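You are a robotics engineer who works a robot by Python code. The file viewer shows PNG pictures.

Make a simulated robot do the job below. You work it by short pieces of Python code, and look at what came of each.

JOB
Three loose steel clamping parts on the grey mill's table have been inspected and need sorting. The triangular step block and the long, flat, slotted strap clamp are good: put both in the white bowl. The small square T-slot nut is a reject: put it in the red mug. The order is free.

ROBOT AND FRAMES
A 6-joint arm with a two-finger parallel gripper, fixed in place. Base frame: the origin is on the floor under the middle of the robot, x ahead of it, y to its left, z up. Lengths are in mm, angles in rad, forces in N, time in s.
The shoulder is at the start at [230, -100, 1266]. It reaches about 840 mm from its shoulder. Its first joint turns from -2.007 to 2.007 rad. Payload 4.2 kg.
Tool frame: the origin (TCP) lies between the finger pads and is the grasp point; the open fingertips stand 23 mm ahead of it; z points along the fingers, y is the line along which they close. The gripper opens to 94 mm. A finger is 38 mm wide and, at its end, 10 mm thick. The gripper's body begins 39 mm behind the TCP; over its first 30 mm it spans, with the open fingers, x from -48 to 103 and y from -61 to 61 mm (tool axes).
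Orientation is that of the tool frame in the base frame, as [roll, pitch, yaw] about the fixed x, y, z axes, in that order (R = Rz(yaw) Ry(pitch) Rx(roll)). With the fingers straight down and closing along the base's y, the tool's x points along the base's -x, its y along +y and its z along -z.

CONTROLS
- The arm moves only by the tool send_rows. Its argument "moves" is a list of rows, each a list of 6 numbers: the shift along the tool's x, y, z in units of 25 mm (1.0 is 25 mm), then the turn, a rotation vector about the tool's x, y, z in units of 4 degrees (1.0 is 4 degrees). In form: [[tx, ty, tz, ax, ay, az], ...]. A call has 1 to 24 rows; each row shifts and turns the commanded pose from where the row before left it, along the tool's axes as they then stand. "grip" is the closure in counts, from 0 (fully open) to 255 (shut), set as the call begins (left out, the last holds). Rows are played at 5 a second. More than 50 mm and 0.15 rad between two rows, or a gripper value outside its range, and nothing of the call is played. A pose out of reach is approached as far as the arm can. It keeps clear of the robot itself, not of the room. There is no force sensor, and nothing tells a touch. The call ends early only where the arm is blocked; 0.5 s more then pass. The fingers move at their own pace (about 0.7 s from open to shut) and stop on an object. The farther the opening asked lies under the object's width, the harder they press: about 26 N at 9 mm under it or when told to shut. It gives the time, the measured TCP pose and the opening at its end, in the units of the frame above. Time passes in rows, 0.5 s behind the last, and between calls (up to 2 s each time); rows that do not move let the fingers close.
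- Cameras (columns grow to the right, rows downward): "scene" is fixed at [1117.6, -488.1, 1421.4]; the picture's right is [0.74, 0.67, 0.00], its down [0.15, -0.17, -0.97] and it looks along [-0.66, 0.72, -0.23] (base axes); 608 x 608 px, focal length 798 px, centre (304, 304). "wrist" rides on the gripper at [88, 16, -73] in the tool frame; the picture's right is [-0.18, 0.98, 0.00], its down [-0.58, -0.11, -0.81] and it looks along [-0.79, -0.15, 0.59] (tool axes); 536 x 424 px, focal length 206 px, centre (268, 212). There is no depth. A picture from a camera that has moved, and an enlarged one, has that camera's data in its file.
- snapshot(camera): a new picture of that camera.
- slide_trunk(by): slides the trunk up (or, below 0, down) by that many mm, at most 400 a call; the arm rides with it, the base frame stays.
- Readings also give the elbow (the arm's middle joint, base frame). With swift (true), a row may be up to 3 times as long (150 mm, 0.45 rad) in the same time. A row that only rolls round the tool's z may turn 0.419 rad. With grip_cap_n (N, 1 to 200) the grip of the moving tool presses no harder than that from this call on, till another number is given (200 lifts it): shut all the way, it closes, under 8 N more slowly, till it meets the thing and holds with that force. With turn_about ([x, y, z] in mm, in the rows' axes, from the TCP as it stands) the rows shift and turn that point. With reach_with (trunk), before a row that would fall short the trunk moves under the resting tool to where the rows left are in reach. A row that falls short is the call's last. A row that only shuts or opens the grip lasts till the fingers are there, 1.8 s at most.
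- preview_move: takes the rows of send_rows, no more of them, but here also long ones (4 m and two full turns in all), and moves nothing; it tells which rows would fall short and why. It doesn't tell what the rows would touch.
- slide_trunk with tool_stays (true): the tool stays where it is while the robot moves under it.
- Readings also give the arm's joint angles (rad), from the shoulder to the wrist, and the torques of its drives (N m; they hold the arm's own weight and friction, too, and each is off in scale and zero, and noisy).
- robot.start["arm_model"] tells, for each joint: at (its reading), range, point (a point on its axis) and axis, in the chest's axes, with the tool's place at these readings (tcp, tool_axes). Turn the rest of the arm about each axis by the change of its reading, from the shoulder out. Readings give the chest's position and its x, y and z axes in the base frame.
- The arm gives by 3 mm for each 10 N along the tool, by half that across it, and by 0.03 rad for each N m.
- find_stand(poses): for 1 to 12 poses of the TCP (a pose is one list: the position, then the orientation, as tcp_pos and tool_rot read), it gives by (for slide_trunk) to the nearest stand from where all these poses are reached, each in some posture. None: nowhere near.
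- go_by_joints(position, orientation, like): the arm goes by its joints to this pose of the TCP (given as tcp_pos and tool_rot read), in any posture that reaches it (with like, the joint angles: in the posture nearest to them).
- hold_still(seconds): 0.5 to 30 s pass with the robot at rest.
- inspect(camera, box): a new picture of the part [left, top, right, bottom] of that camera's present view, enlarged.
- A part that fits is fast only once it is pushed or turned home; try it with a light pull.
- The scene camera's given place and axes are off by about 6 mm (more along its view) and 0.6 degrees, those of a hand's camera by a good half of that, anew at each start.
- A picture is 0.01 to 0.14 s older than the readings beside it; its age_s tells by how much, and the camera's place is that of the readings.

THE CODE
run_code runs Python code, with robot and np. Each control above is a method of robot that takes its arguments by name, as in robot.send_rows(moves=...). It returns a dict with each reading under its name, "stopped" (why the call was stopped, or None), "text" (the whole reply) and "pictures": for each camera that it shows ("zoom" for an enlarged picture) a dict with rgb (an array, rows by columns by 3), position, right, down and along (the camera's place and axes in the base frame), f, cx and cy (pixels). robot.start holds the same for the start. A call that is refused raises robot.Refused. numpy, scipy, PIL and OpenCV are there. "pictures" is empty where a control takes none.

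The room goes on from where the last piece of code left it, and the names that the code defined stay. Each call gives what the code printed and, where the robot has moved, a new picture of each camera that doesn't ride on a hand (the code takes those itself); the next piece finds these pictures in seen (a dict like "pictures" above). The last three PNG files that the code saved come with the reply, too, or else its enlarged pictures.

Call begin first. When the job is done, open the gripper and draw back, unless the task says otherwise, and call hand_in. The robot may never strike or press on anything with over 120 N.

Request:
begin()

```text
The code runs in /workdir/runs/start0.
t: 0.0
tcp_pos: [345.5, 265.6, 1468.1]
tool_rot: [-3.141, -0.001, 3.141]
gripper_width: 93.9
joint angles: [-1.19, 0.117, 0.0, 1.454, -0.377, 1.571, 1.567]
joint torques: [0.01, -10.34, -0.06, -5.64, -0.03, -0.03, -0.05]
elbow: [258.7, -27.7, 1608.8]
trunk travel left (down, up): [-861.0, 129.0]
chest position: [231.3, -0.2, 1265.3]
chest axes: [[1.0, 0.0004, 0.0], [-0.0004, 1.0, 0.0], [0.0, 0.0, 1.0]]
at 0 s; pictures: scene
```

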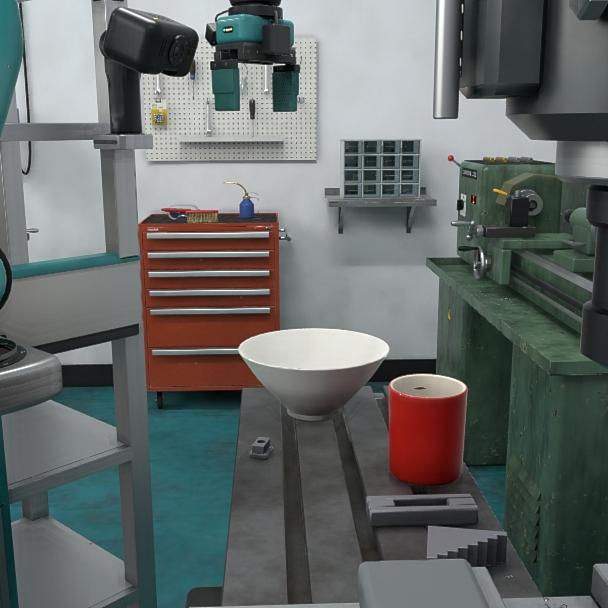

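```python
from PIL import Image
import json
print({k:v for k,v in robot.start.items() if k!='pictures'})
def save(p,name,scale=1):
    im=Image.fromarray(p['rgb'])
    if scale!=1: im=im.resize((int(im.width*scale),int(im.height*scale)),Image.LANCZOS)
    im.save(name)
r=robot.snapshot(camera='wrist'); w0=r['pictures']['wrist']; save(w0,'w.png',2)
print({k:v for k,v in w0.items() if k!='rgb'})
s0=robot.start['pictures']['scene']
print({k:v for k,v in s0.items() if k!='rgb'})
r=robot.inspect(camera='scene',box=[220,310,520,610-2]); z0=r['pictures']['zoom']; save(z0,'z.png')
print({k:v for k,v in z0.items() if k!='rgb'},z0['rgb'].shape)
```

```text
{'stopped': None, 'text': 't: 0.0\ntcp_pos: [345.5, 265.6, 1468.1]\ntool_rot: [-3.141, -0.001, 3.141]\ngripper_width: 93.9\njoint angles: [-1.19, 0.117, 0.0, 1.454, -0.377, 1.571, 1.567]\njoint torques: [0.01, -10.34, -0.06, -5.64, -0.03, -0.03, -0.05]\nelbow: [258.7, -27.7, 1608.8]\ntrunk travel left (down, up): [-861.0, 129.0]\nchest position: [231.3, -0.2, 1265.3]\nchest axes: [[1.0, 0.0004, 0.0], [-0.0004, 1.0, 0.0], [0.0, 0.0, 1.0]]', 't': 0.0, 'tcp_pos': [345.5, 265.6, 1468.1], 'tool_rot': [-3.141, -0.001, 3.141], 'gripper_width': 93.9, 'joint angles': [-1.19, 0.117, 0.0, 1.454, -0.377, 1.571, 1.567], 'joint torques': [0.01, -10.34, -0.06, -5.64, -0.03, -0.03, -0.05], 'elbow': [258.7, -27.7, 1608.8], 'trunk travel left (down, up)': [-861.0, 129.0], 'chest position': [231.3, -0.2, 1265.3], 'chest axes': [[1.0, 0.0004, 0.0], [-0.0004, 1.0, 0.0], [0.0, 0.0, 1.0]], 'arm_model': {'at': [-1.19066, 0.11729, 0.0, 1.45351, -0.37682, 1.57062, 1.56696], 'range': [[-1.95477, 1.95477], [-0.31416, 2.70526], [0.0, 0.0], [0.03491, 2.56563], [-1.46608, 1.46608], [-2.00713, 2.00713], [-3.00197, 3.00197]], 'point': [[0.0, -100.0, -99.9], [0.0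, -100.0, 0.1], [4.5, -88.6, 104.3], [28.6, -28.3, 343.2], [115.5, 189.1, 379.7], [115.7, 265.2, 379.7], [115.7, 265.2, 309.7]], 'axis': [[0.0, 0.0, -1.0], [-0.9286, 0.3711, 0.0], [0.0, 0.0, 0.0], [-0.9286, 0.3711, 0.0], [0.0, 0.0, -1.0], [-1.0, 0.0034, 0.0], [0.0, 0.0001, -1.0]], 'slides': [False, False, False, False, False, False, False], 'tcp': [115.7, 265.2, 202.7], 'tool_axes': [[-1.0, -0.0004, 0.0], [-0.0004, 1.0, 0.0001], [0.0, 0.0001, -1.0]]}}
{'position': array([ 258.3,  281.2, 1541.8]), 'right': array([ 1.831e-01,  9.831e-01, -5.000e-04]), 'down': array([ 0.5827, -0.1081,  0.8055]), 'along': array([ 0.7918, -0.1477, -0.5927]), 'f': 205.5, 'cx': 268.0, 'cy': 212.0, 'age_s': 0.051}
{'position': array([1117.6, -488.1, 1421.4]), 'right': array([0.7389, 0.6739, 0.    ]), 'down': array([ 0.1541, -0.169 , -0.9735]), 'along': array([-0.656 ,  0.7193, -0.2288]), 'f': 798.3, 'cx': 304.0, 'cy': 304.0, 'age_s': 0.112}
{'position': array([1117.6, -488.1, 1421.4]), 'right': array([0.7389, 0.6739, 0.    ]), 'down': array([ 0.1541, -0.169 , -0.9735]), 'along': array([-0.656 ,  0.7193, -0.2288]), 'f': 1617.9, 'cx': 170.2, 'cy': -8.1, 'age_s': 0.112} (608, 608, 3)
at 0 s; pictures: w.png, z.png
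```

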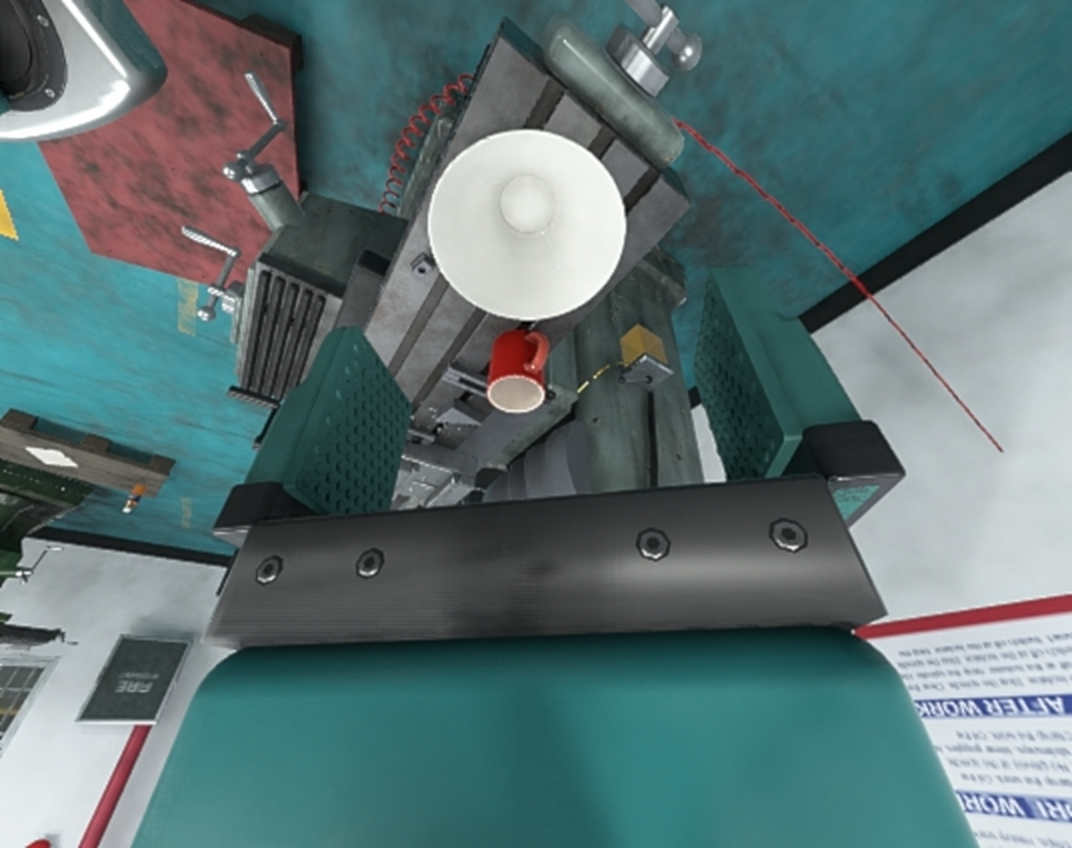

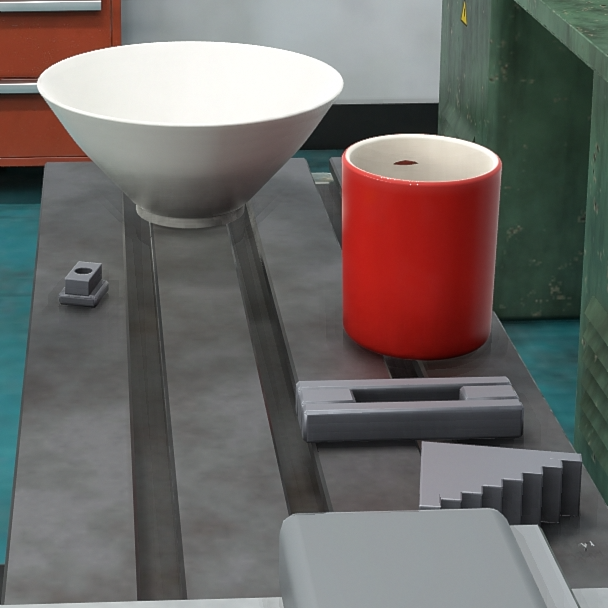

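```python
from scipy.spatial.transform import Rotation as Rot
np.set_printoptions(precision=1,suppress=True)
def ray(p,u,v):
    d=p['along']+p['right']*(u-p['cx'])/p['f']+p['down']*(v-p['cy'])/p['f']
    return np.array(p['position'],float),d/np.linalg.norm(d)
def tri(*obs):
    A=np.zeros((3,3));b=np.zeros(3);rs=[]
    for p,u,v in obs:
        o,d=ray(p,u,v);M=np.eye(3)-np.outer(d,d);A+=M;b+=M@o;rs.append((o,M))
    x=np.linalg.solve(A,b)
    return x,np.array([np.linalg.norm(M@(x-o)) for o,M in rs])
def onz(p,u,v,z):
    o,d=ray(p,u,v);return o+d*(z-o[2])/d[2]
def proj(p,x):
    d=np.array(x,float)-p['position'];z=d@p['along']
    return np.array([p['cx']+p['f']*(d@p['right'])/z,p['cy']+p['f']*(d@p['down'])/z])
print('bowl rim',tri((z0,190,82),(w0,263.5,112)))
print('mug rim',tri((z0,422,157),(w0,258,197)))
print('nut top',tri((z0,85,270),(w0,210.5,133.5)))
print('table far left',tri((z0,45,163),(w0,252,9)))
print('strap left',tri((z0,298,390),(w0,224,186)))
r=robot.inspect(camera='wrist',box=[180,110,300,250]); zw=r['pictures']['zoom']; save(zw,'zw.png')
r=robot.inspect(camera='scene',box=[350,470,520,608]); z1=r['pictures']['zoom']; save(z1,'z1.png')
r=robot.inspect(camera='scene',box=[230,415,295,480]); z2=r['pictures']['zoom']; save(z2,'z2.png')
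```

```text
bowl rim (array([ 469.8,  235.3, 1134.4]), array([3.6, 3.6]))
mug rim (array([ 692.8,  168.9, 1156.4]), array([2.9, 2.9]))
nut top (array([ 529.4,   84.6, 1073.6]), array([2.5, 2.5]))
table far left (array([ 331.7,  241.1, 1047.9]), array([2.3, 2.3]))
strap left (array([ 708.7,   50. , 1078.6]), array([2.6, 2.6]))
at 0 s; pictures: zw.png, z1.png, z2.png
```

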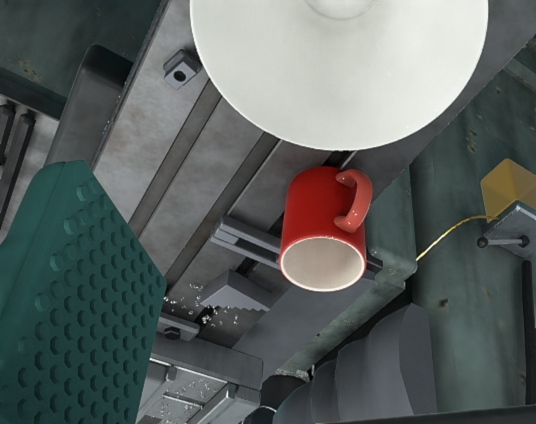

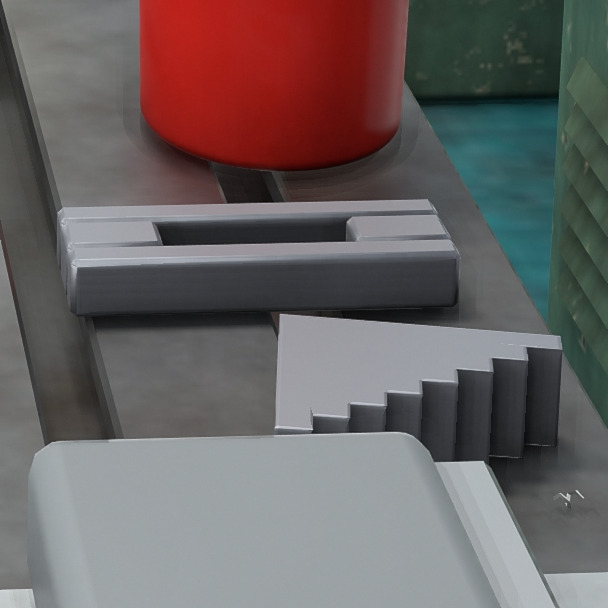

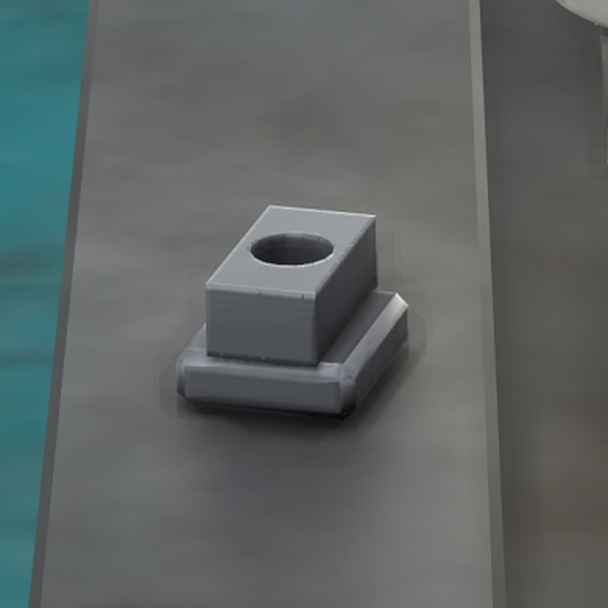

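```python
state={'r':robot.start}
def upd(r):
    state['r']=r; return r
def cur():
    r=state['r']; return np.array(r['tcp_pos'],float),Rot.from_euler('xyz',r['tool_rot'])
R0=Rot.from_matrix(np.diag([-1.,1,-1]))
def ori(yaw=0,pitch=0,roll=0):
    # yaw deg about base z; pitch>0: fingers tip toward the camera's looking direction (tool -x)
    return Rot.from_euler('z',yaw,degrees=True)*R0*Rot.from_euler('y',-pitch,degrees=True)*Rot.from_euler('x',roll,degrees=True)
def mkrows(p0,Ra,p1,Rb,step=25,astep=5):
    rv=(Ra.inv()*Rb).as_rotvec()
    n=max(1,int(np.ceil(max(np.linalg.norm(p1-p0)/step,np.degrees(np.linalg.norm(rv))/astep))))
    rows=[];R=Ra
    for i in range(n):
        t=R.inv().apply((p1-p0)/n)/25
        rows.append([float(x) for x in list(t)+list(np.degrees(rv/n)/4)])
        R=R*Rot.from_rotvec(rv/n)
    return rows
def brief(r):
    print('t',r['t'],'tcp',r['tcp_pos'],'rot',r['tool_rot'],'w',r['gripper_width'],'stopped',r['stopped'],'\n  q',r['joint angles'],'tau',r['joint torques'],'elbow',r['elbow'],'chest z',r['chest position'][2])
def move(p,R=None,step=25,astep=5,**kw):
    p0,Ra=cur(); R=Ra if R is None else R
    rows=mkrows(p0,Ra,np.array(p,float),R,step,astep)
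    for i in range(0,len(rows),24):
        r=upd(robot.send_rows(moves=rows[i:i+24],**kw))
        if r['stopped']: print(r['text']);break
    brief(r); return r
def prev(p,R=None):
    p0,Ra=cur(); R=Ra if R is None else R
    rows=mkrows(p0,Ra,np.array(p,float),R,40,8)
    print(robot.preview_move(moves=rows[:24])['text'])
def snap(cam='wrist',name=None,scale=2,flip=False):
    p=robot.snapshot(camera=cam)['pictures'][cam]
    if name: save(p,name,scale)
    return p
print(ori(0,30).apply([0,0,1]))
for n,(u,v) in dict(sb_a=(281,315),sb_b=(561,336),sb_c=(276,430),st1=(62,208),st2=(430,199),st3=(457,252),st4=(75,260)).items():
    print(n,onz(z1,u,v,1075))
prev([380,250,1468],ori(-15,45))
```

```text
[ 0.5  0.  -0.9]
sb_a [ 772.4   51.  1075. ]
sb_b [ 827.6   87.7 1075. ]
sb_c [ 800.7    6.6 1075. ]
st1 [ 698.5   59.5 1075. ]
st2 [ 767.1  129.  1075. ]
st3 [ 787.4  108.  1075. ]
st4 [ 718.4   39.3 1075. ]
would fall short: row 1, 2, 3, 4, 5, 6 (row 1: the arm can't take that pose from this posture; short by 6.0 mm and 0.14 rad; no clear posture reaches the last pose from here; it does with the tool turned by [0.349, 0.297, 0.262] rad about the base axes; with reach_with the robot looks for a place from which the rows are in reach)
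at 0 s; pictures: scene
```

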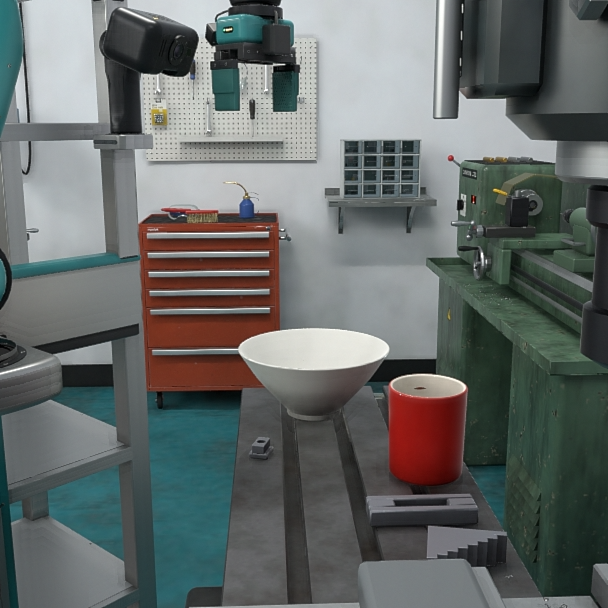

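```python
from scipy.optimize import least_squares
am=robot.start['arm_model']
AT=np.array(am['at']);PT=np.array(am['point']);AX=np.array(am['axis']);RG=np.array(am['range'])
def fk(q,chest=None):
    chest=np.array(state['r']['chest position'] if chest is None else chest,float)
    R=np.eye(3);t=np.zeros(3);pts=[]
    for i in range(7):
        pts.append(R@PT[i]+t+chest)
        if np.linalg.norm(AX[i])<.5: continue
        Ri=Rot.from_rotvec(AX[i]/np.linalg.norm(AX[i])*(q[i]-AT[i])).as_matrix()
        t=t+R@(PT[i]-Ri@PT[i]);R=R@Ri
    return R@np.array(am['tcp'])+t+chest,Rot.from_matrix(R@np.array(am['tool_axes']).T),np.array(pts)
idx=[0,1,3,4,5,6]
def ik(p,R,q0=None,chest=None):
    q0=np.array(state['r']['joint angles'] if q0 is None else q0,float)
    def f(x):
        q=np.zeros(7);q[idx]=x;pp,RR,_=fk(q,chest)
        return np.r_[pp-p,200*(RR*R.inv()).as_rotvec()]
    s=least_squares(f,np.clip(q0[idx],RG[idx,0]+1e-3,RG[idx,1]-1e-3),bounds=(RG[idx,0],RG[idx,1]))
    q=np.zeros(7);q[idx]=s.x;return q,np.linalg.norm(s.fun)
def show(p,R,q0=[-.5,.8,0,1.5,0,.8,1.],chest=None):
    q,e=ik(np.array(p,float),R,q0,chest);pts=fk(q,chest)[2]
    print(p,'q',[round(x,2) for x in q],'err %.1f'%e,'elbow',pts[3],'j5',pts[4],'j6',pts[5]);return q
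for p,R in [([450,220,1400],ori(-20,45)),([500,150,1350],ori(0,0)),([529,85,1080],ori(0,0)),([743,84,1080],ori(-45,0)),([800,48,1080],ori(-45,0)),([693,169,1200],ori(0,0)),([470,235,1130],ori(0,0)),([600,50,1250],ori(0,0))]:
    show(p,R)
```

```text
[450, 220, 1400] q [np.float64(-1.5), np.float64(0.27), np.float64(0.0), np.float64(1.72), np.float64(1.41), np.float64(0.81), np.float64(0.61)] err 0.0 elbow [ 240.4   28.8 1592.4] j5 [ 256.7  256.9 1530.2] j6 [ 332.4  262.8 1525.2]
[500, 150, 1350] q [np.float64(-0.75), np.float64(0.09), np.float64(0.0), np.float64(1.87), np.float64(-0.0), np.float64(1.18), np.float64(0.75)] err 0.0 elbow [ 279.8  -55.  1610.8] j5 [ 448.5  102.  1555.8] j6 [ 500.  150. 1527.]
[529, 85, 1080] q [np.float64(-0.56), np.float64(0.57), np.float64(0.0), np.float64(2.26), np.float64(-0.0), np.float64(0.32), np.float64(0.56)] err 0.0 elbow [ 417.4   15.6 1540.4] j5 [ 508.9   72.4 1329.3] j6 [ 529.   85. 1257.]
[743, 84, 1080] q [np.float64(-0.35), np.float64(0.91), np.float64(0.0), np.float64(1.45), np.float64(-0.0), np.float64(0.78), np.float64(1.13)] err 0.0 elbow [ 512.5    1.  1450.8] j5 [ 692.4   65.8 1310.9] j6 [ 743.   84. 1257.]
[800, 48, 1080] q [np.float64(-0.25), np.float64(1.03), np.float64(0.0), np.float64(1.19), np.float64(-0.0), np.float64(0.92), np.float64(1.04)] err 0.0 elbow [ 539.3  -19.9 1415. ] j5 [ 741.3   32.7 1302.9] j6 [ 800.   48. 1257.]
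[693, 169, 1200] q [np.float64(-0.53), np.float64(0.7), np.float64(0.0), np.float64(1.43), np.float64(-0.0), np.float64(1.01), np.float64(0.53)] err 0.0 elbow [ 449.1   26.8 1510.6] j5 [ 637.3  136.5 1417.4] j6 [ 693.  169. 1377.]
[470, 235, 1130] q [np.float64(-0.95), np.float64(0.54), np.float64(0.0), np.float64(2.02), np.float64(-0.0), np.float64(0.58), np.float64(0.95)] err 0.0 elbow [ 353.8   71.8 1546.6] j5 [ 445.9  201.1 1370.7] j6 [ 470.  235. 1307.]
[600, 50, 1250] q [np.float64(-0.39), np.float64(0.28), np.float64(0.0), np.float64(1.96), np.float64(-0.0), np.float64(0.9), np.float64(0.39)] err 0.0 elbow [ 353.9  -50.2 1591.2] j5 [ 544.8   27.5 1474.3] j6 [ 600.   50. 1427.]
at 0 s; pictures: none, as the robot has not moved
```

```python
def show(p,R,q0=[-.5,.8,0,1.5,0,.8,1.],chest=None):
    q,e=ik(np.array(p,float),R,q0,chest);pts=fk(q,chest)[2]
    print(p,'q',[round(float(x),2) for x in q],'err %.1f'%e,'elbow',pts[3],'j5',pts[4],'j6',pts[5]);return q
for p,R in [([480,50,1400],ori(0,40)),([520,120,1380],ori(10,35)),([520,120,1380],ori(0,35)),([540,100,1370],ori(15,35))]:
    q=show(p,R)
p,R=[540,100,1370],ori(15,35)
q0=np.array(state['r']['joint angles'])
for s in np.linspace(0,1,6):
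    a,b,c=fk(q0+(q-q0)*s);print(a,c[5],c[3])
r=upd(robot.go_by_joints(position=p,orientation=[float(x) for x in R.as_euler('xyz')],like=[float(x) for x in q]));brief(r)
w1=snap(name='w.png')
```

```text
[480, 50, 1400] q [-1.13, -0.31, 0.0, 2.27, 0.85, 0.66, 0.43] err 8.0 elbow [ 200.1 -166.6 1609.3] j5 [ 298.    42.  1554.1] j6 [ 369.5   59.8 1535.1]
[520, 120, 1380] q [-0.96, -0.14, 0.0, 2.14, 0.52, 0.61, 0.37] err 0.0 elbow [ 223.2 -111.6 1616.8] j5 [ 354.6   74.8 1552.5] j6 [ 420.   102.4 1525. ]
[520, 120, 1380] q [-1.03, -0.09, 0.0, 2.1, 0.67, 0.66, 0.48] err 0.0 elbow [ 233.3  -96.8 1617.1] j5 [ 350.1   98.2 1550.3] j6 [ 418.5  120.  1525. ]
[540, 100, 1370] q [-0.78, -0.16, 0.0, 2.18, 0.34, 0.54, 0.26] err 0.0 elbow [ 217.9 -113.4 1616.6] j5 [ 378.4   46.2 1546.5] j6 [ 441.9   73.7 1515. ]
[ 347.2  264.7 1468. ] [ 347.2  264.8 1645. ] [ 259.9  -28.6 1608.5]
[ 380.8  258.2 1444.8] [ 379.7  237.4 1620.5] [ 257.2  -48.1 1612.2]
[ 421.8  240.6 1422.3] [ 406.6  203.3 1594.7] [ 251.4  -66.8 1614.9]
[ 465.8  208.7 1401.4] [ 426.6  163.7 1568.1] [ 242.8  -84.1 1616.5]
[ 507.1  161.2 1383.4] [ 438.6  120.  1541.3] [ 231.6  -99.8 1617.1]
[ 540.  100. 1370.] [ 441.9   73.7 1515. ] [ 217.9 -113.4 1616.6]
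t 2.1 tcp [540.2, 99.6, 1371.1] rot [3.132, 0.61, -2.884] w 93.9 stopped None 
  q [-0.771, -0.157, 0.0, 2.185, 0.325, 0.538, 0.26] tau [-0.22, -5.28, 0.15, -6.09, 0.32, -0.49, 0.03] elbow [217.7, -113.6, 1616.3] chest z 1265.3
at 2 s; pictures: scene, w.png
```

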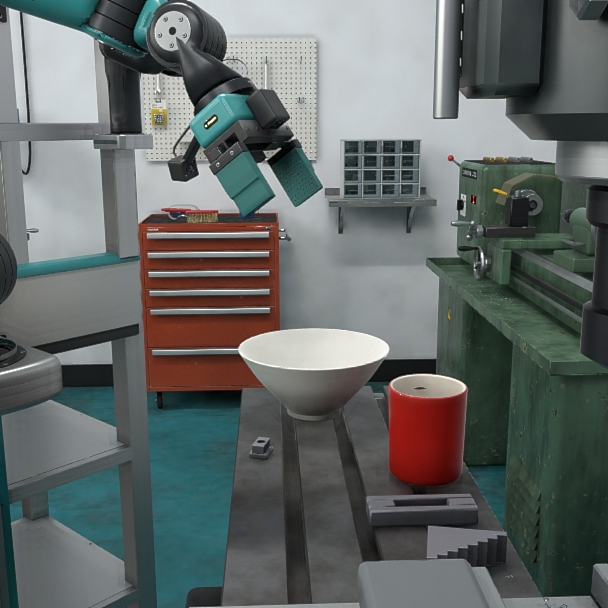

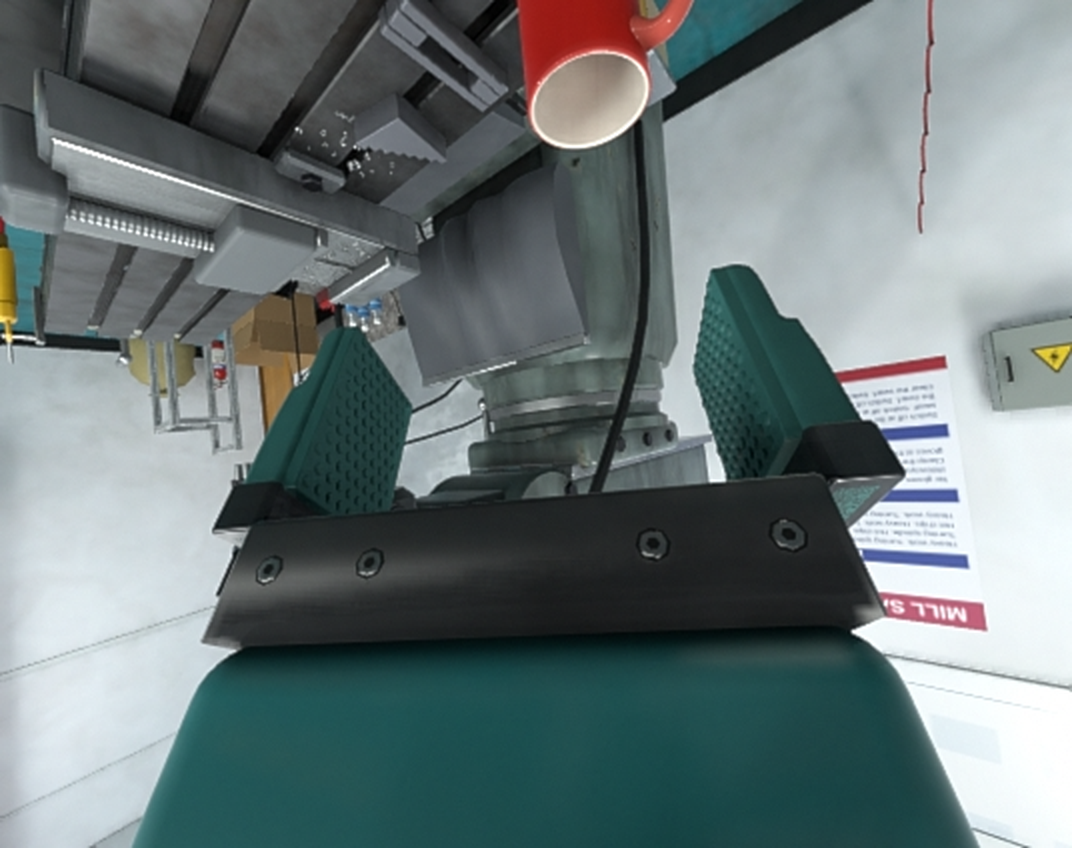

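```python
p,R=[560,60,1400],ori(-5,65)
q=show(p,R,q0=state['r']['joint angles'])
prev(p,R)
```

```text
[560, 60, 1400] q [-1.07, -0.12, 0.0, 2.36, 0.98, 0.1, 0.6] err 0.0 elbow [ 228.7 -105.  1617. ] j5 [ 328.7   75.7 1500.9] j6 [ 400.2   74.  1474.8]
every row is in reach
at 2 s; pictures: scene
```

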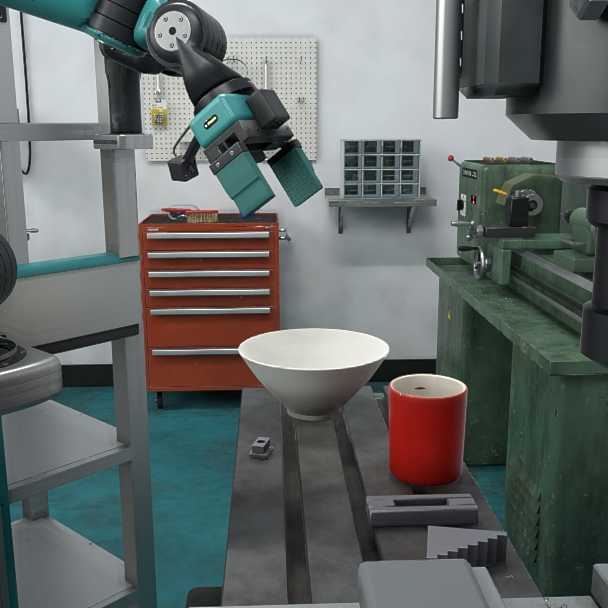

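```python
p,R=[610,50,1380],ori(-3,65)
q=show(p,R,q0=state['r']['joint angles'])
move(p,R,step=20,astep=4)
w2=snap(name='w.png')
```

```text
[610, 50, 1380] q [-0.83, -0.04, 0.0, 2.32, 0.77, -0.06, 0.53] err 0.0 elbow [ 246.8  -83.5 1616.3] j5 [ 382.8   64.2 1490.5] j6 [ 449.8   58.4 1454.8]
t 4.3 tcp [610.8, 51.6, 1378.4] rot [-3.125, 1.136, 3.099] w 93.9 stopped None 
  q [-0.829, -0.028, 0.0, 2.321, 0.784, -0.063, 0.534] tau [-0.51, -6.62, 0.21, -4.57, 1.15, -0.87, 0.05] elbow [247.1, -76.2, 1617.3] chest z 1265.3
at 4 s; pictures: scene, w.png
```

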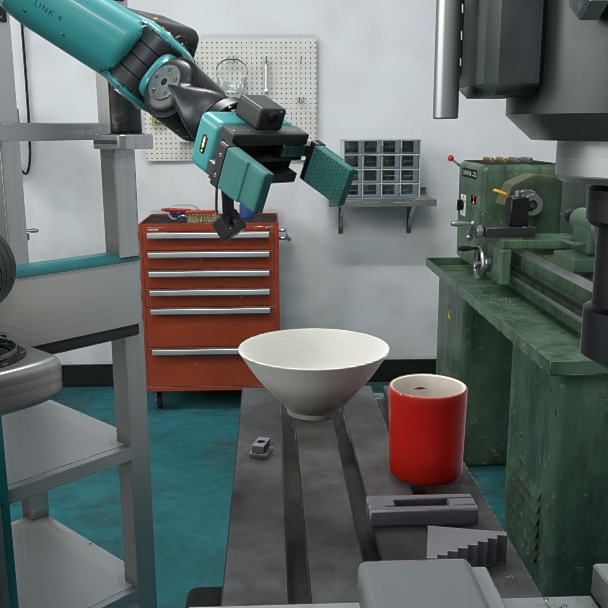

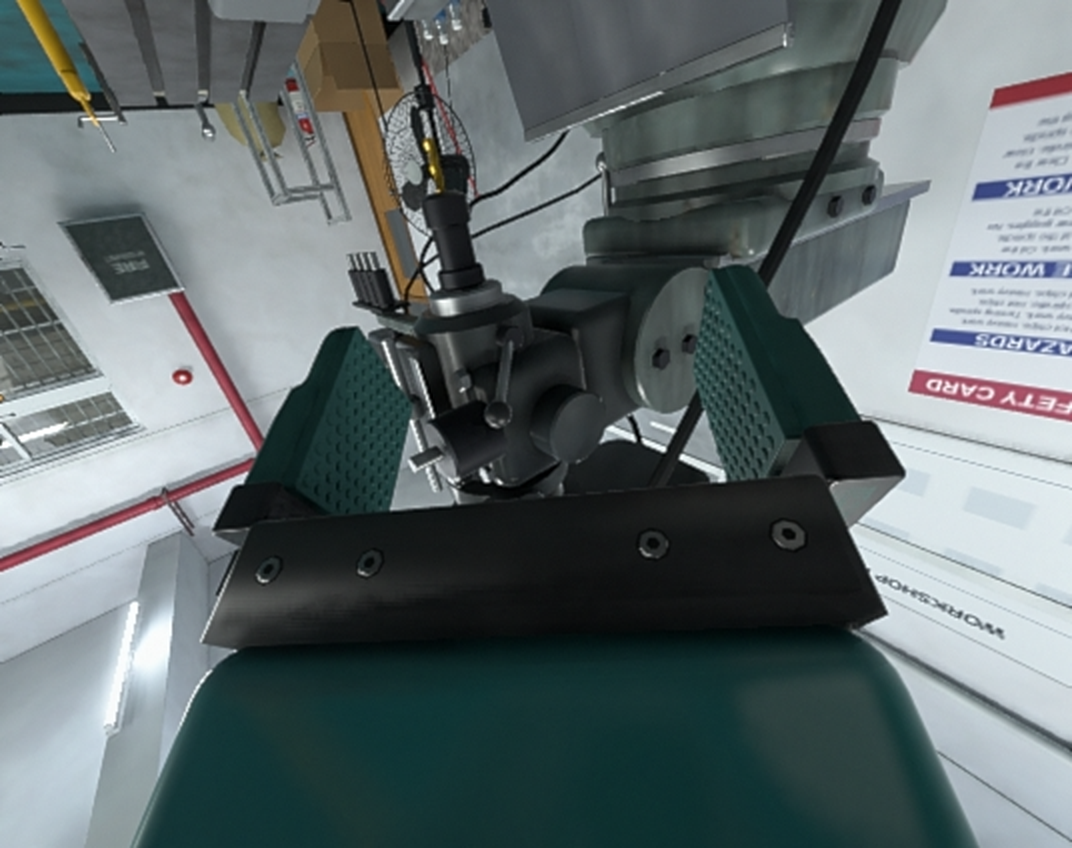

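```python
zw2=robot.inspect(camera='wrist',box=[150,60,370,260])['pictures']['zoom']; save(zw2,'zw.png',2)
print('chuck nut bottom edge', tri((s0,625,360),(w2,222,98)))
print('quill', tri((s0,630,180),(w2,231,145)))
for n,(u,v) in dict(rod=(447,118),chuckL=(582,345),quillL=(556,175)).items():
    o,d=ray(s0,u,v)
    print(n,[(np.round(o+d*t),np.round(2*proj(w2,o+d*t))) for t in (400,450,500,550,600)])
```

```text
chuck nut bottom edge (array([ 977.1,  -88.4, 1306.6]), array([6.4, 6.4]))
quill (array([ 968. ,  -87.3, 1398.2]), array([7.3, 7.3]))
rod [(array([ 903., -151., 1421.]), array([390., 327.])), (array([ 876., -108., 1421.]), array([417., 329.])), (array([ 849.,  -66., 1420.]), array([450., 333.])), (array([ 822.,  -24., 1420.]), array([489., 336.])), (array([ 796.,   18., 1420.]), array([536., 341.]))]
chuckL [(array([ 970., -131., 1316.]), array([402., 208.])), (array([ 952.,  -87., 1303.]), array([432., 185.])), (array([ 933.,  -42., 1290.]), array([467., 159.])), (array([ 915.,    2., 1277.]), array([508., 128.])), (array([ 896.,   47., 1264.]), array([558.,  91.]))]
quillL [(array([ 949., -126., 1394.]), array([421., 288.])), (array([ 928.,  -81., 1391.]), array([453., 283.])), (array([ 907.,  -36., 1388.]), array([490., 277.])), (array([ 886.,    9., 1384.]), array([533., 270.])), (array([ 864.,   54., 1381.]), array([583., 262.]))]
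at 4 s; pictures: zw.png
```

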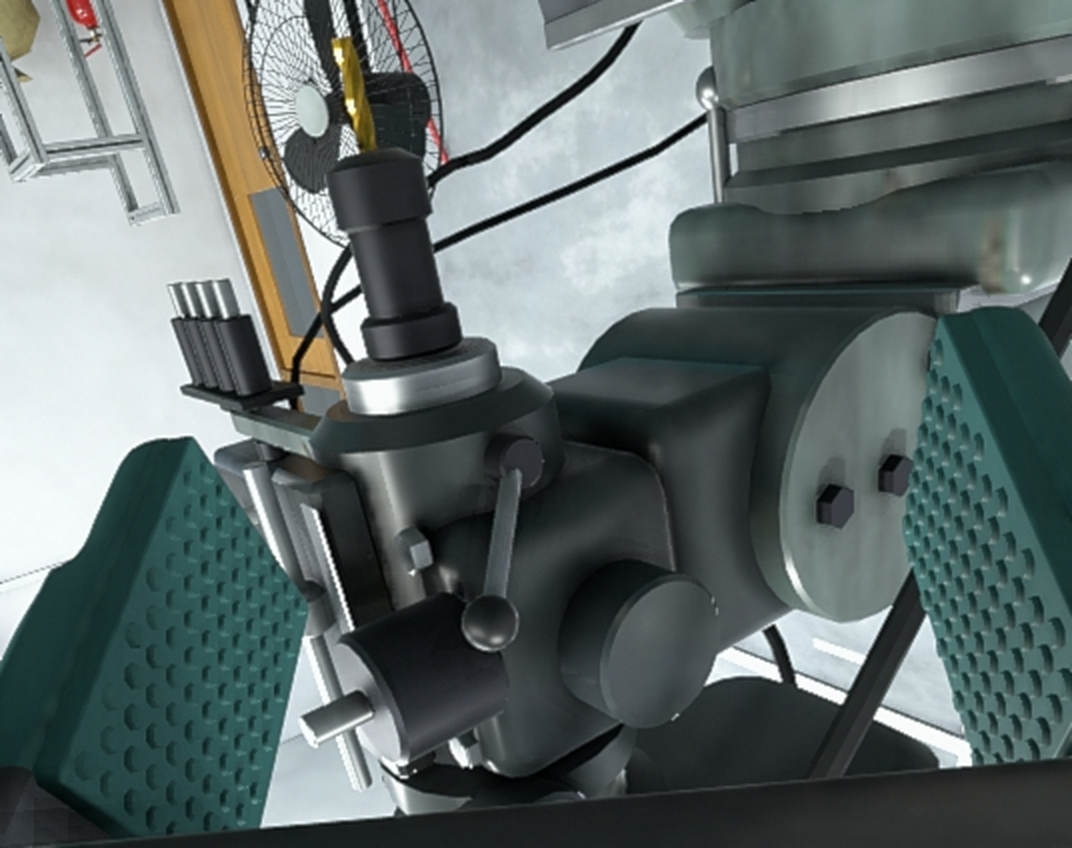

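```python
move([600,60,1330],ori(15,20),step=20,astep=5)
move([660,50,1250],ori(18,0),step=20,astep=5)
w3=snap(name='w.png')
```

```text
t 6.7 tcp [599.2, 58.2, 1330.4] rot [-3.139, 0.352, -2.877] w 93.9 stopped None 
  q [-0.449, 0.044, 0.0, 2.028, 0.087, 0.721, 0.115] tau [-0.31, -9.34, 0.18, -5.38, -0.03, -0.43, 0.01] elbow [277.4, -77.4, 1613.5] chest z 1265.3
t 8.3 tcp [656.3, 50.5, 1251.9] rot [3.141, 0.002, -2.823] w 93.9 stopped None 
  q [-0.337, 0.415, 0.0, 1.749, 0.002, 0.976, 0.019] tau [0.04, -13.86, -0.08, -4.51, 0.01, -0.06, -0.05] elbow [393.9, -41.5, 1571.2] chest z 1265.4
at 8 s; pictures: scene, w.png
```

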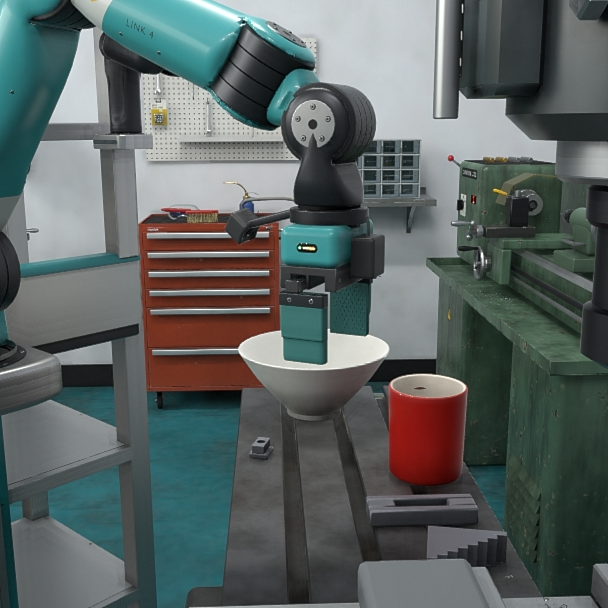

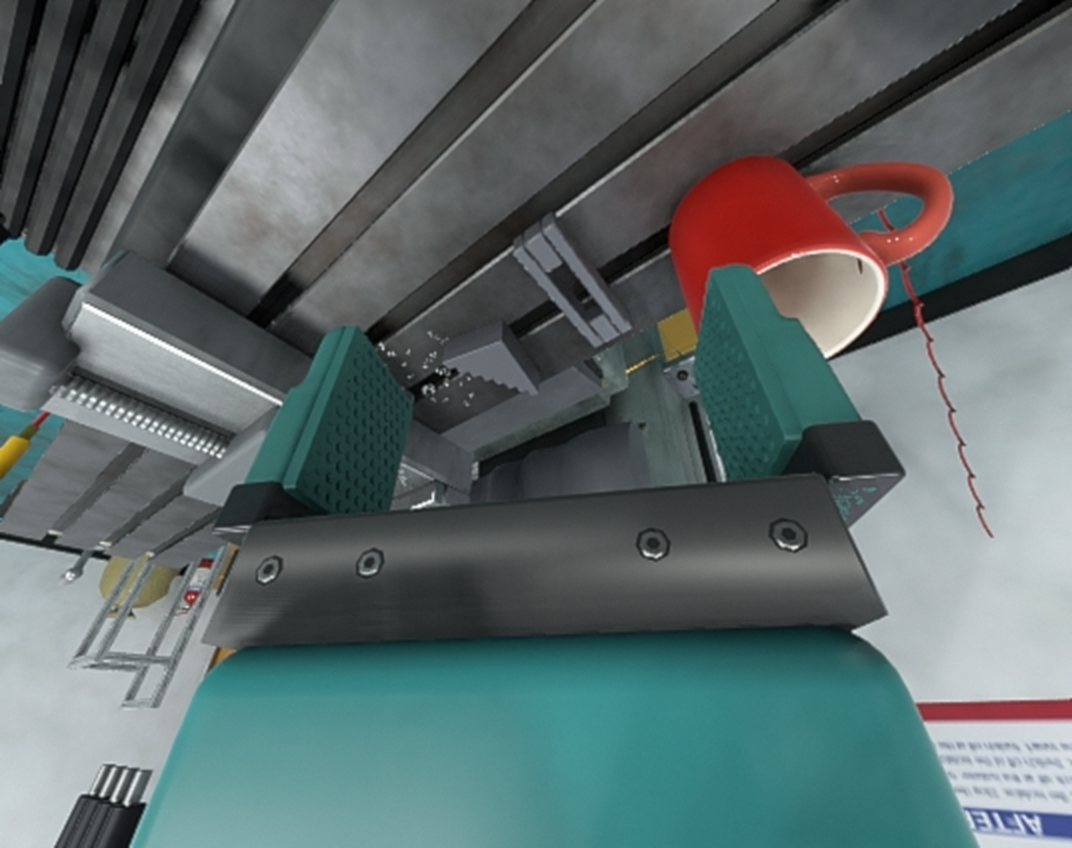

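```python
def zoom(cam,box,name=None,scale=1):
    r=robot.inspect(camera=cam,box=box); p=r['pictures']['zoom']
    if name: save(p,name,scale)
    return p
z3=zoom('wrist',[200,90,340,210],'z3.png',2)
r=robot.snapshot(camera='wrist'); print(r['text'])
move([770,45,1215],ori(15,0),step=15,astep=5)
r=robot.hold_still(seconds=1); upd(r); brief(r)
w4=snap(name='w.png')
```

```text
taken
t 10.4 tcp [774.6, 43.9, 1214.2] rot [3.137, -0.003, -2.879] w 93.9 stopped None 
  q [-0.255, 0.763, 0.0, 1.257, -0.01, 1.126, 0.002] tau [-0.52, -20.09, 0.4, -5.08, 0.1, -0.02, -0.11] elbow [486.2, -33.4, 1494.0] chest z 1265.3
t 11.4 tcp [774.4, 44.0, 1214.0] rot [3.138, -0.003, -2.877] w 93.9 stopped None 
  q [-0.257, 0.761, 0.0, 1.258, -0.009, 1.124, 0.002] tau [-0.23, -19.87, 0.06, -5.56, -0.04, 0.04, -0.03] elbow [486.2, -33.4, 1494.0] chest z 1265.3
at 11 s; pictures: scene, z3.png, w.png
```

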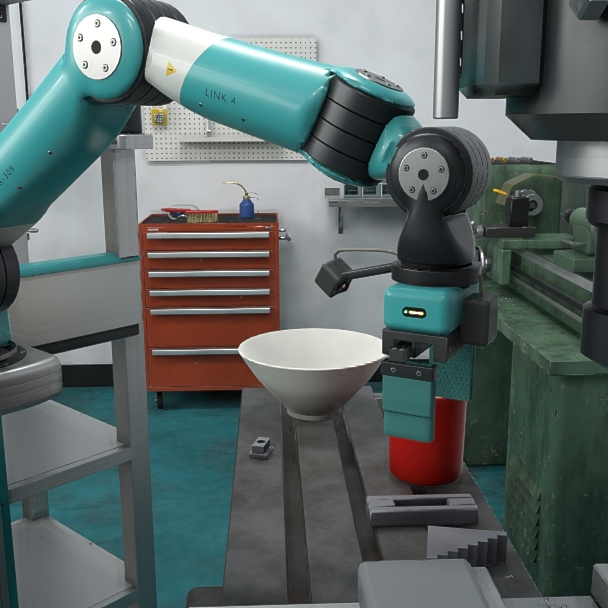

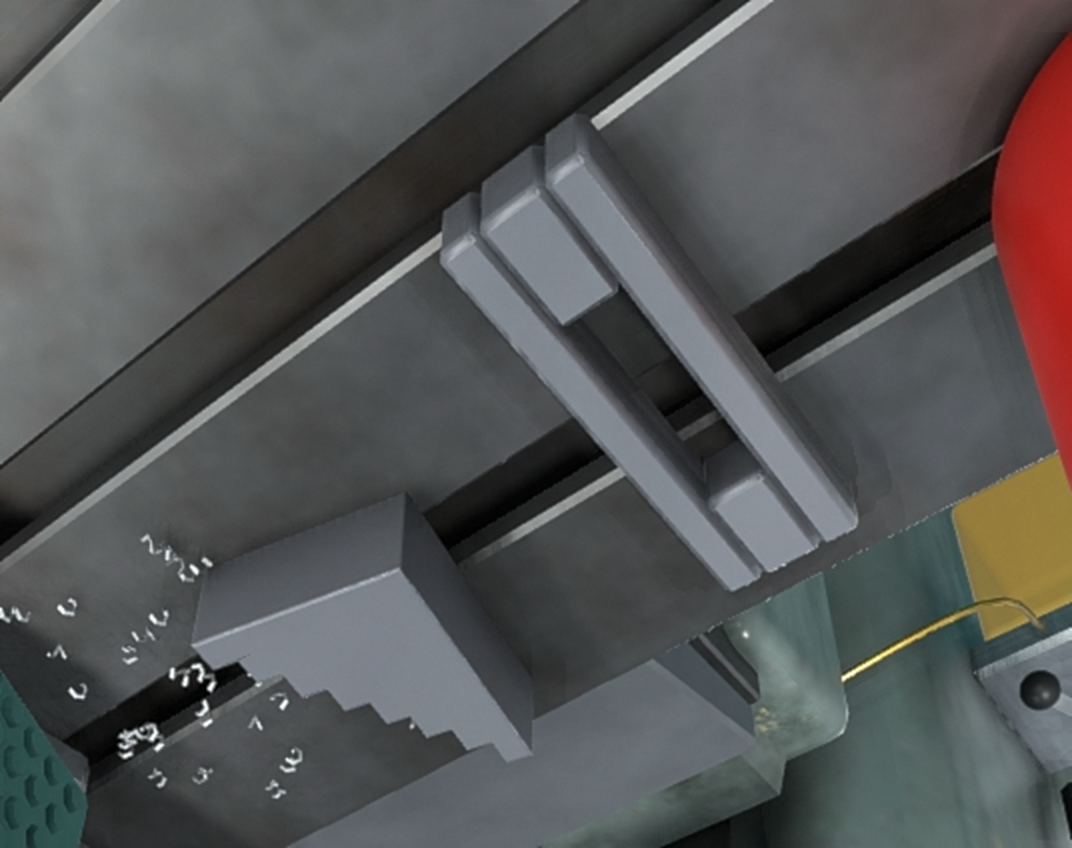

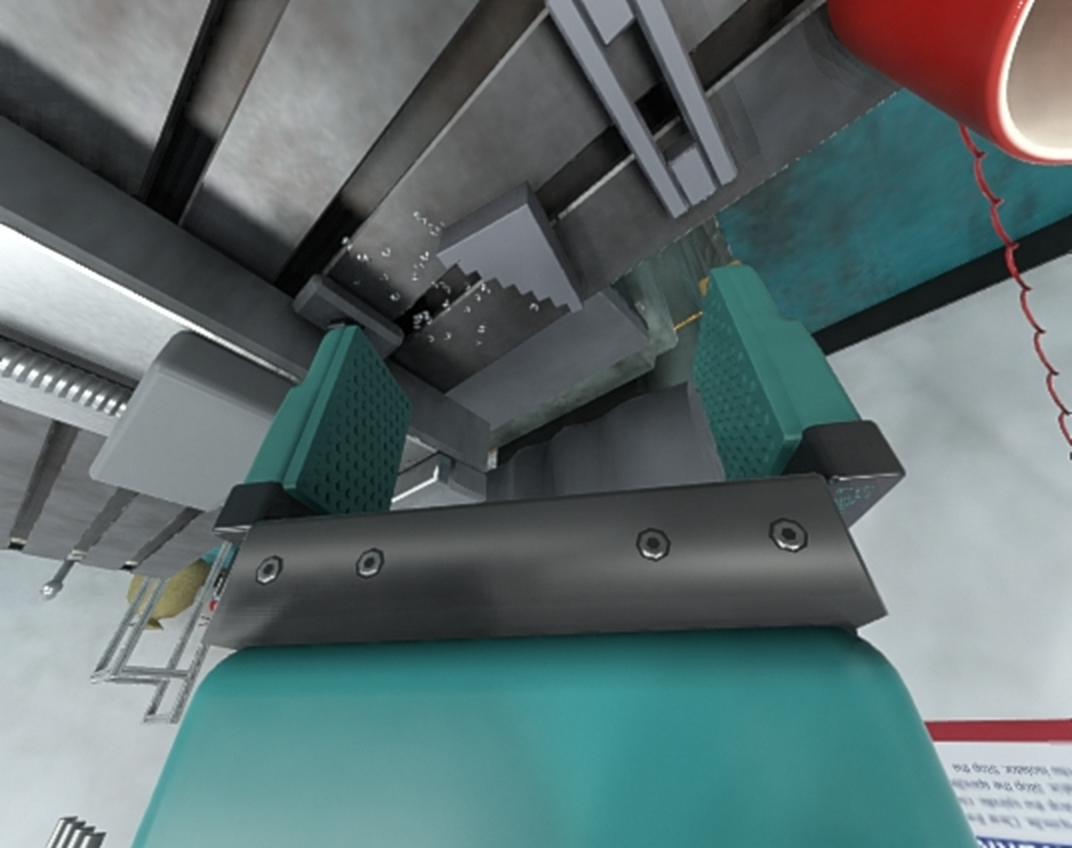

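```python
z4=zoom('wrist',[200,20,390,170],'z4.png',2)
print({k:v for k,v in z4.items() if k!='rgb'})
print({k:v for k,v in z3.items() if k!='rgb'})
print({k:v for k,v in w3.items() if k!='rgb'})
```

```text
{'position': array([ 685.8,   36.6, 1288.8]), 'right': array([-0.1,  1. ,  0. ]), 'down': array([0.6, 0. , 0.8]), 'along': array([ 0.8,  0.1, -0.6]), 'f': 579.8, 'cx': 191.8, 'cy': 542.1, 'age_s': 0.025}
{'position': array([ 568.1,   37. , 1324.6]), 'right': array([-0.1,  1. , -0. ]), 'down': array([0.6, 0.1, 0.8]), 'along': array([ 0.8,  0.1, -0.6]), 'f': 726.1, 'cx': 260.9, 'cy': 431.1, 'age_s': 0.04}
{'position': array([ 568.1,   37. , 1324.6]), 'right': array([-0.1,  1. , -0. ]), 'down': array([0.6, 0.1, 0.8]), 'along': array([ 0.8,  0.1, -0.6]), 'f': 205.5, 'cx': 268.0, 'cy': 212.0, 'age_s': 0.04}
at 11 s; pictures: z4.png
```

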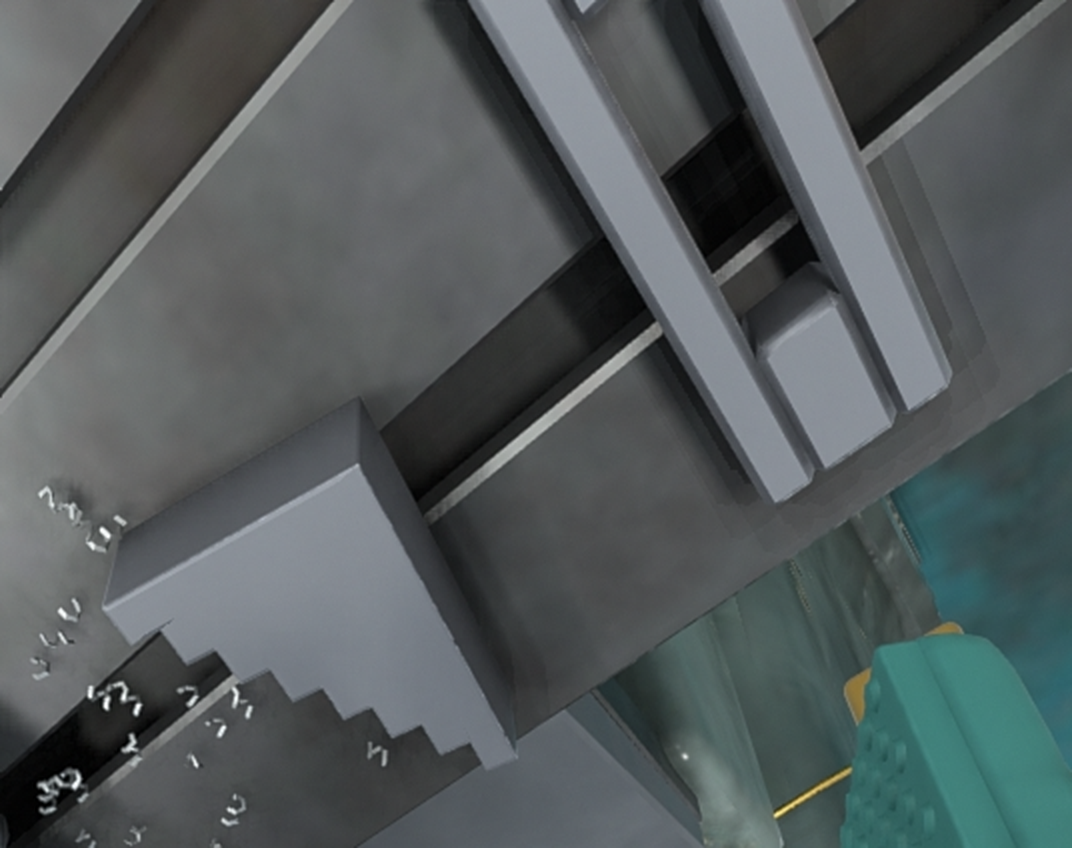

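```python
pts={
'A_top':((401,567),(358,464),(281,315)),
'A_bot':((406,491),(359,397),None),
'B_top':((532,754),(517,757),(561,336)),
'B2_top':((506,761),(487,769),(562,349)),
'C_top':((192,643),(104,605),(276,430)),
'C_bot':((210,567),(122,537),None),
'strap_farR':((857,524),(950,382),(432,201)),
'strap_farL':((731,590),(776,503),(457,252)),
}
for n,(a,b,c) in pts.items():
    o=[(z3,a[0]/2,a[1]/2),(z4,b[0]/2,b[1]/2)]
    print(n,tri(*o), tri(*o,(z1,*c)) if c else '')
print('strap nearL',tri((z3,441/2,262/2),(z1,75,262)))
print('strap nearR',tri((z3,583/2,150/2),(z1,62,210)))
```

```text
A_top (array([ 776. ,   39.9, 1098.1]), array([0.6, 0.6])) (array([ 782.9,   39.1, 1085.8]), array([3.3, 2. , 3.2]))
A_bot (array([ 776.1,   39.9, 1074.1]), array([0.6, 0.6])) 
B_top (array([ 828.5,   74.6, 1100.7]), array([0.6, 0.6])) (array([ 837.9,   75.1, 1087.8]), array([3.6, 2.7, 5.2]))
B2_top (array([ 831.7,   69. , 1101. ]), array([0.8, 0.8])) (array([ 841.3,   69.2, 1088.1]), array([3.4, 2.8, 5.1]))
C_top (array([ 804.3,   -3.8, 1097.8]), array([0.9, 0.9])) (array([ 811.8,   -6.7, 1086.9]), array([2.8, 1.7, 2.7]))
C_bot (array([ 805.5,   -3.6, 1072.3]), array([0.4, 0.4])) 
strap_farR (array([ 760. ,  133.4, 1089.2]), array([0.5, 0.5])) (array([ 766.3,  137.6, 1074.9]), array([3.9, 3.3, 4.9]))
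strap_farL (array([ 780.2,  111.7, 1090.8]), array([0.8, 0.8])) (array([ 787.6,  114.6, 1076.4]), array([3.8, 3.3, 5.1]))
strap nearL (array([ 719.4,   40.7, 1075.1]), array([1.8, 1.8]))
strap nearR (array([ 696.7,   63.9, 1072.8]), array([1.4, 1.4]))
at 11 s; pictures: none, as the robot has not moved
```

```python
state['cmd']=cur()
def move(p,R=None,step=20,astep=5,settle=2,**kw):
    p0,Ra=state['cmd']; R=Ra if R is None else R; p=np.array(p,float)
    rows=mkrows(p0,Ra,p,R,step,astep)+[[0.]*6]*settle
    for i in range(0,len(rows),24):
        r=upd(robot.send_rows(moves=rows[i:i+24],**kw))
        if r['stopped']: print(r['text']);break
    state['cmd']=(p,R) if not r['stopped'] else cur()
    brief(r); pm,Rm=cur(); print('  err',pm-p,np.degrees((Rm*R.inv()).as_rotvec())); return r
move([745,20,1215],ori(75,0),astep=8)
w5=snap(); z5=zoom('wrist',[130,0,440,245],'z5.png',2)
move([765,65,1215],ori(-45,0),astep=8)
w6=snap(); z6=zoom('wrist',[150,0,460,245],'z6.png',2)
```

```text
t 13.4 tcp [742.9, 21.3, 1215.1] rot [-3.141, 0.002, -1.837] w 93.9 stopped None 
  q [-0.232, 0.658, 0.0, 1.452, -0.002, 1.028, -1.072] tau [-0.4, -17.97, 0.07, -5.3, 0.03, 0.11, 0.0] elbow [465.8, -44.2, 1520.2] chest z 1265.3
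  err [-2.1  1.3  0.1] [ 0.1 -0.1 -0.3]
t 17.1 tcp [765.3, 67.8, 1214.5] rot [-3.138, 0.002, 2.348] w 93.9 stopped None 
  q [-0.304, 0.752, 0.0, 1.279, 0.009, 1.112, 1.091] tau [0.07, -19.76, 0.14, -4.98, -0.1, -0.04, -0.1] elbow [483.2, -19.6, 1497.2] chest z 1265.3
  err [ 0.3  2.8 -0.5] [-0.2  0.1 -0.5]
at 17 s; pictures: scene, z5.png, z6.png
```

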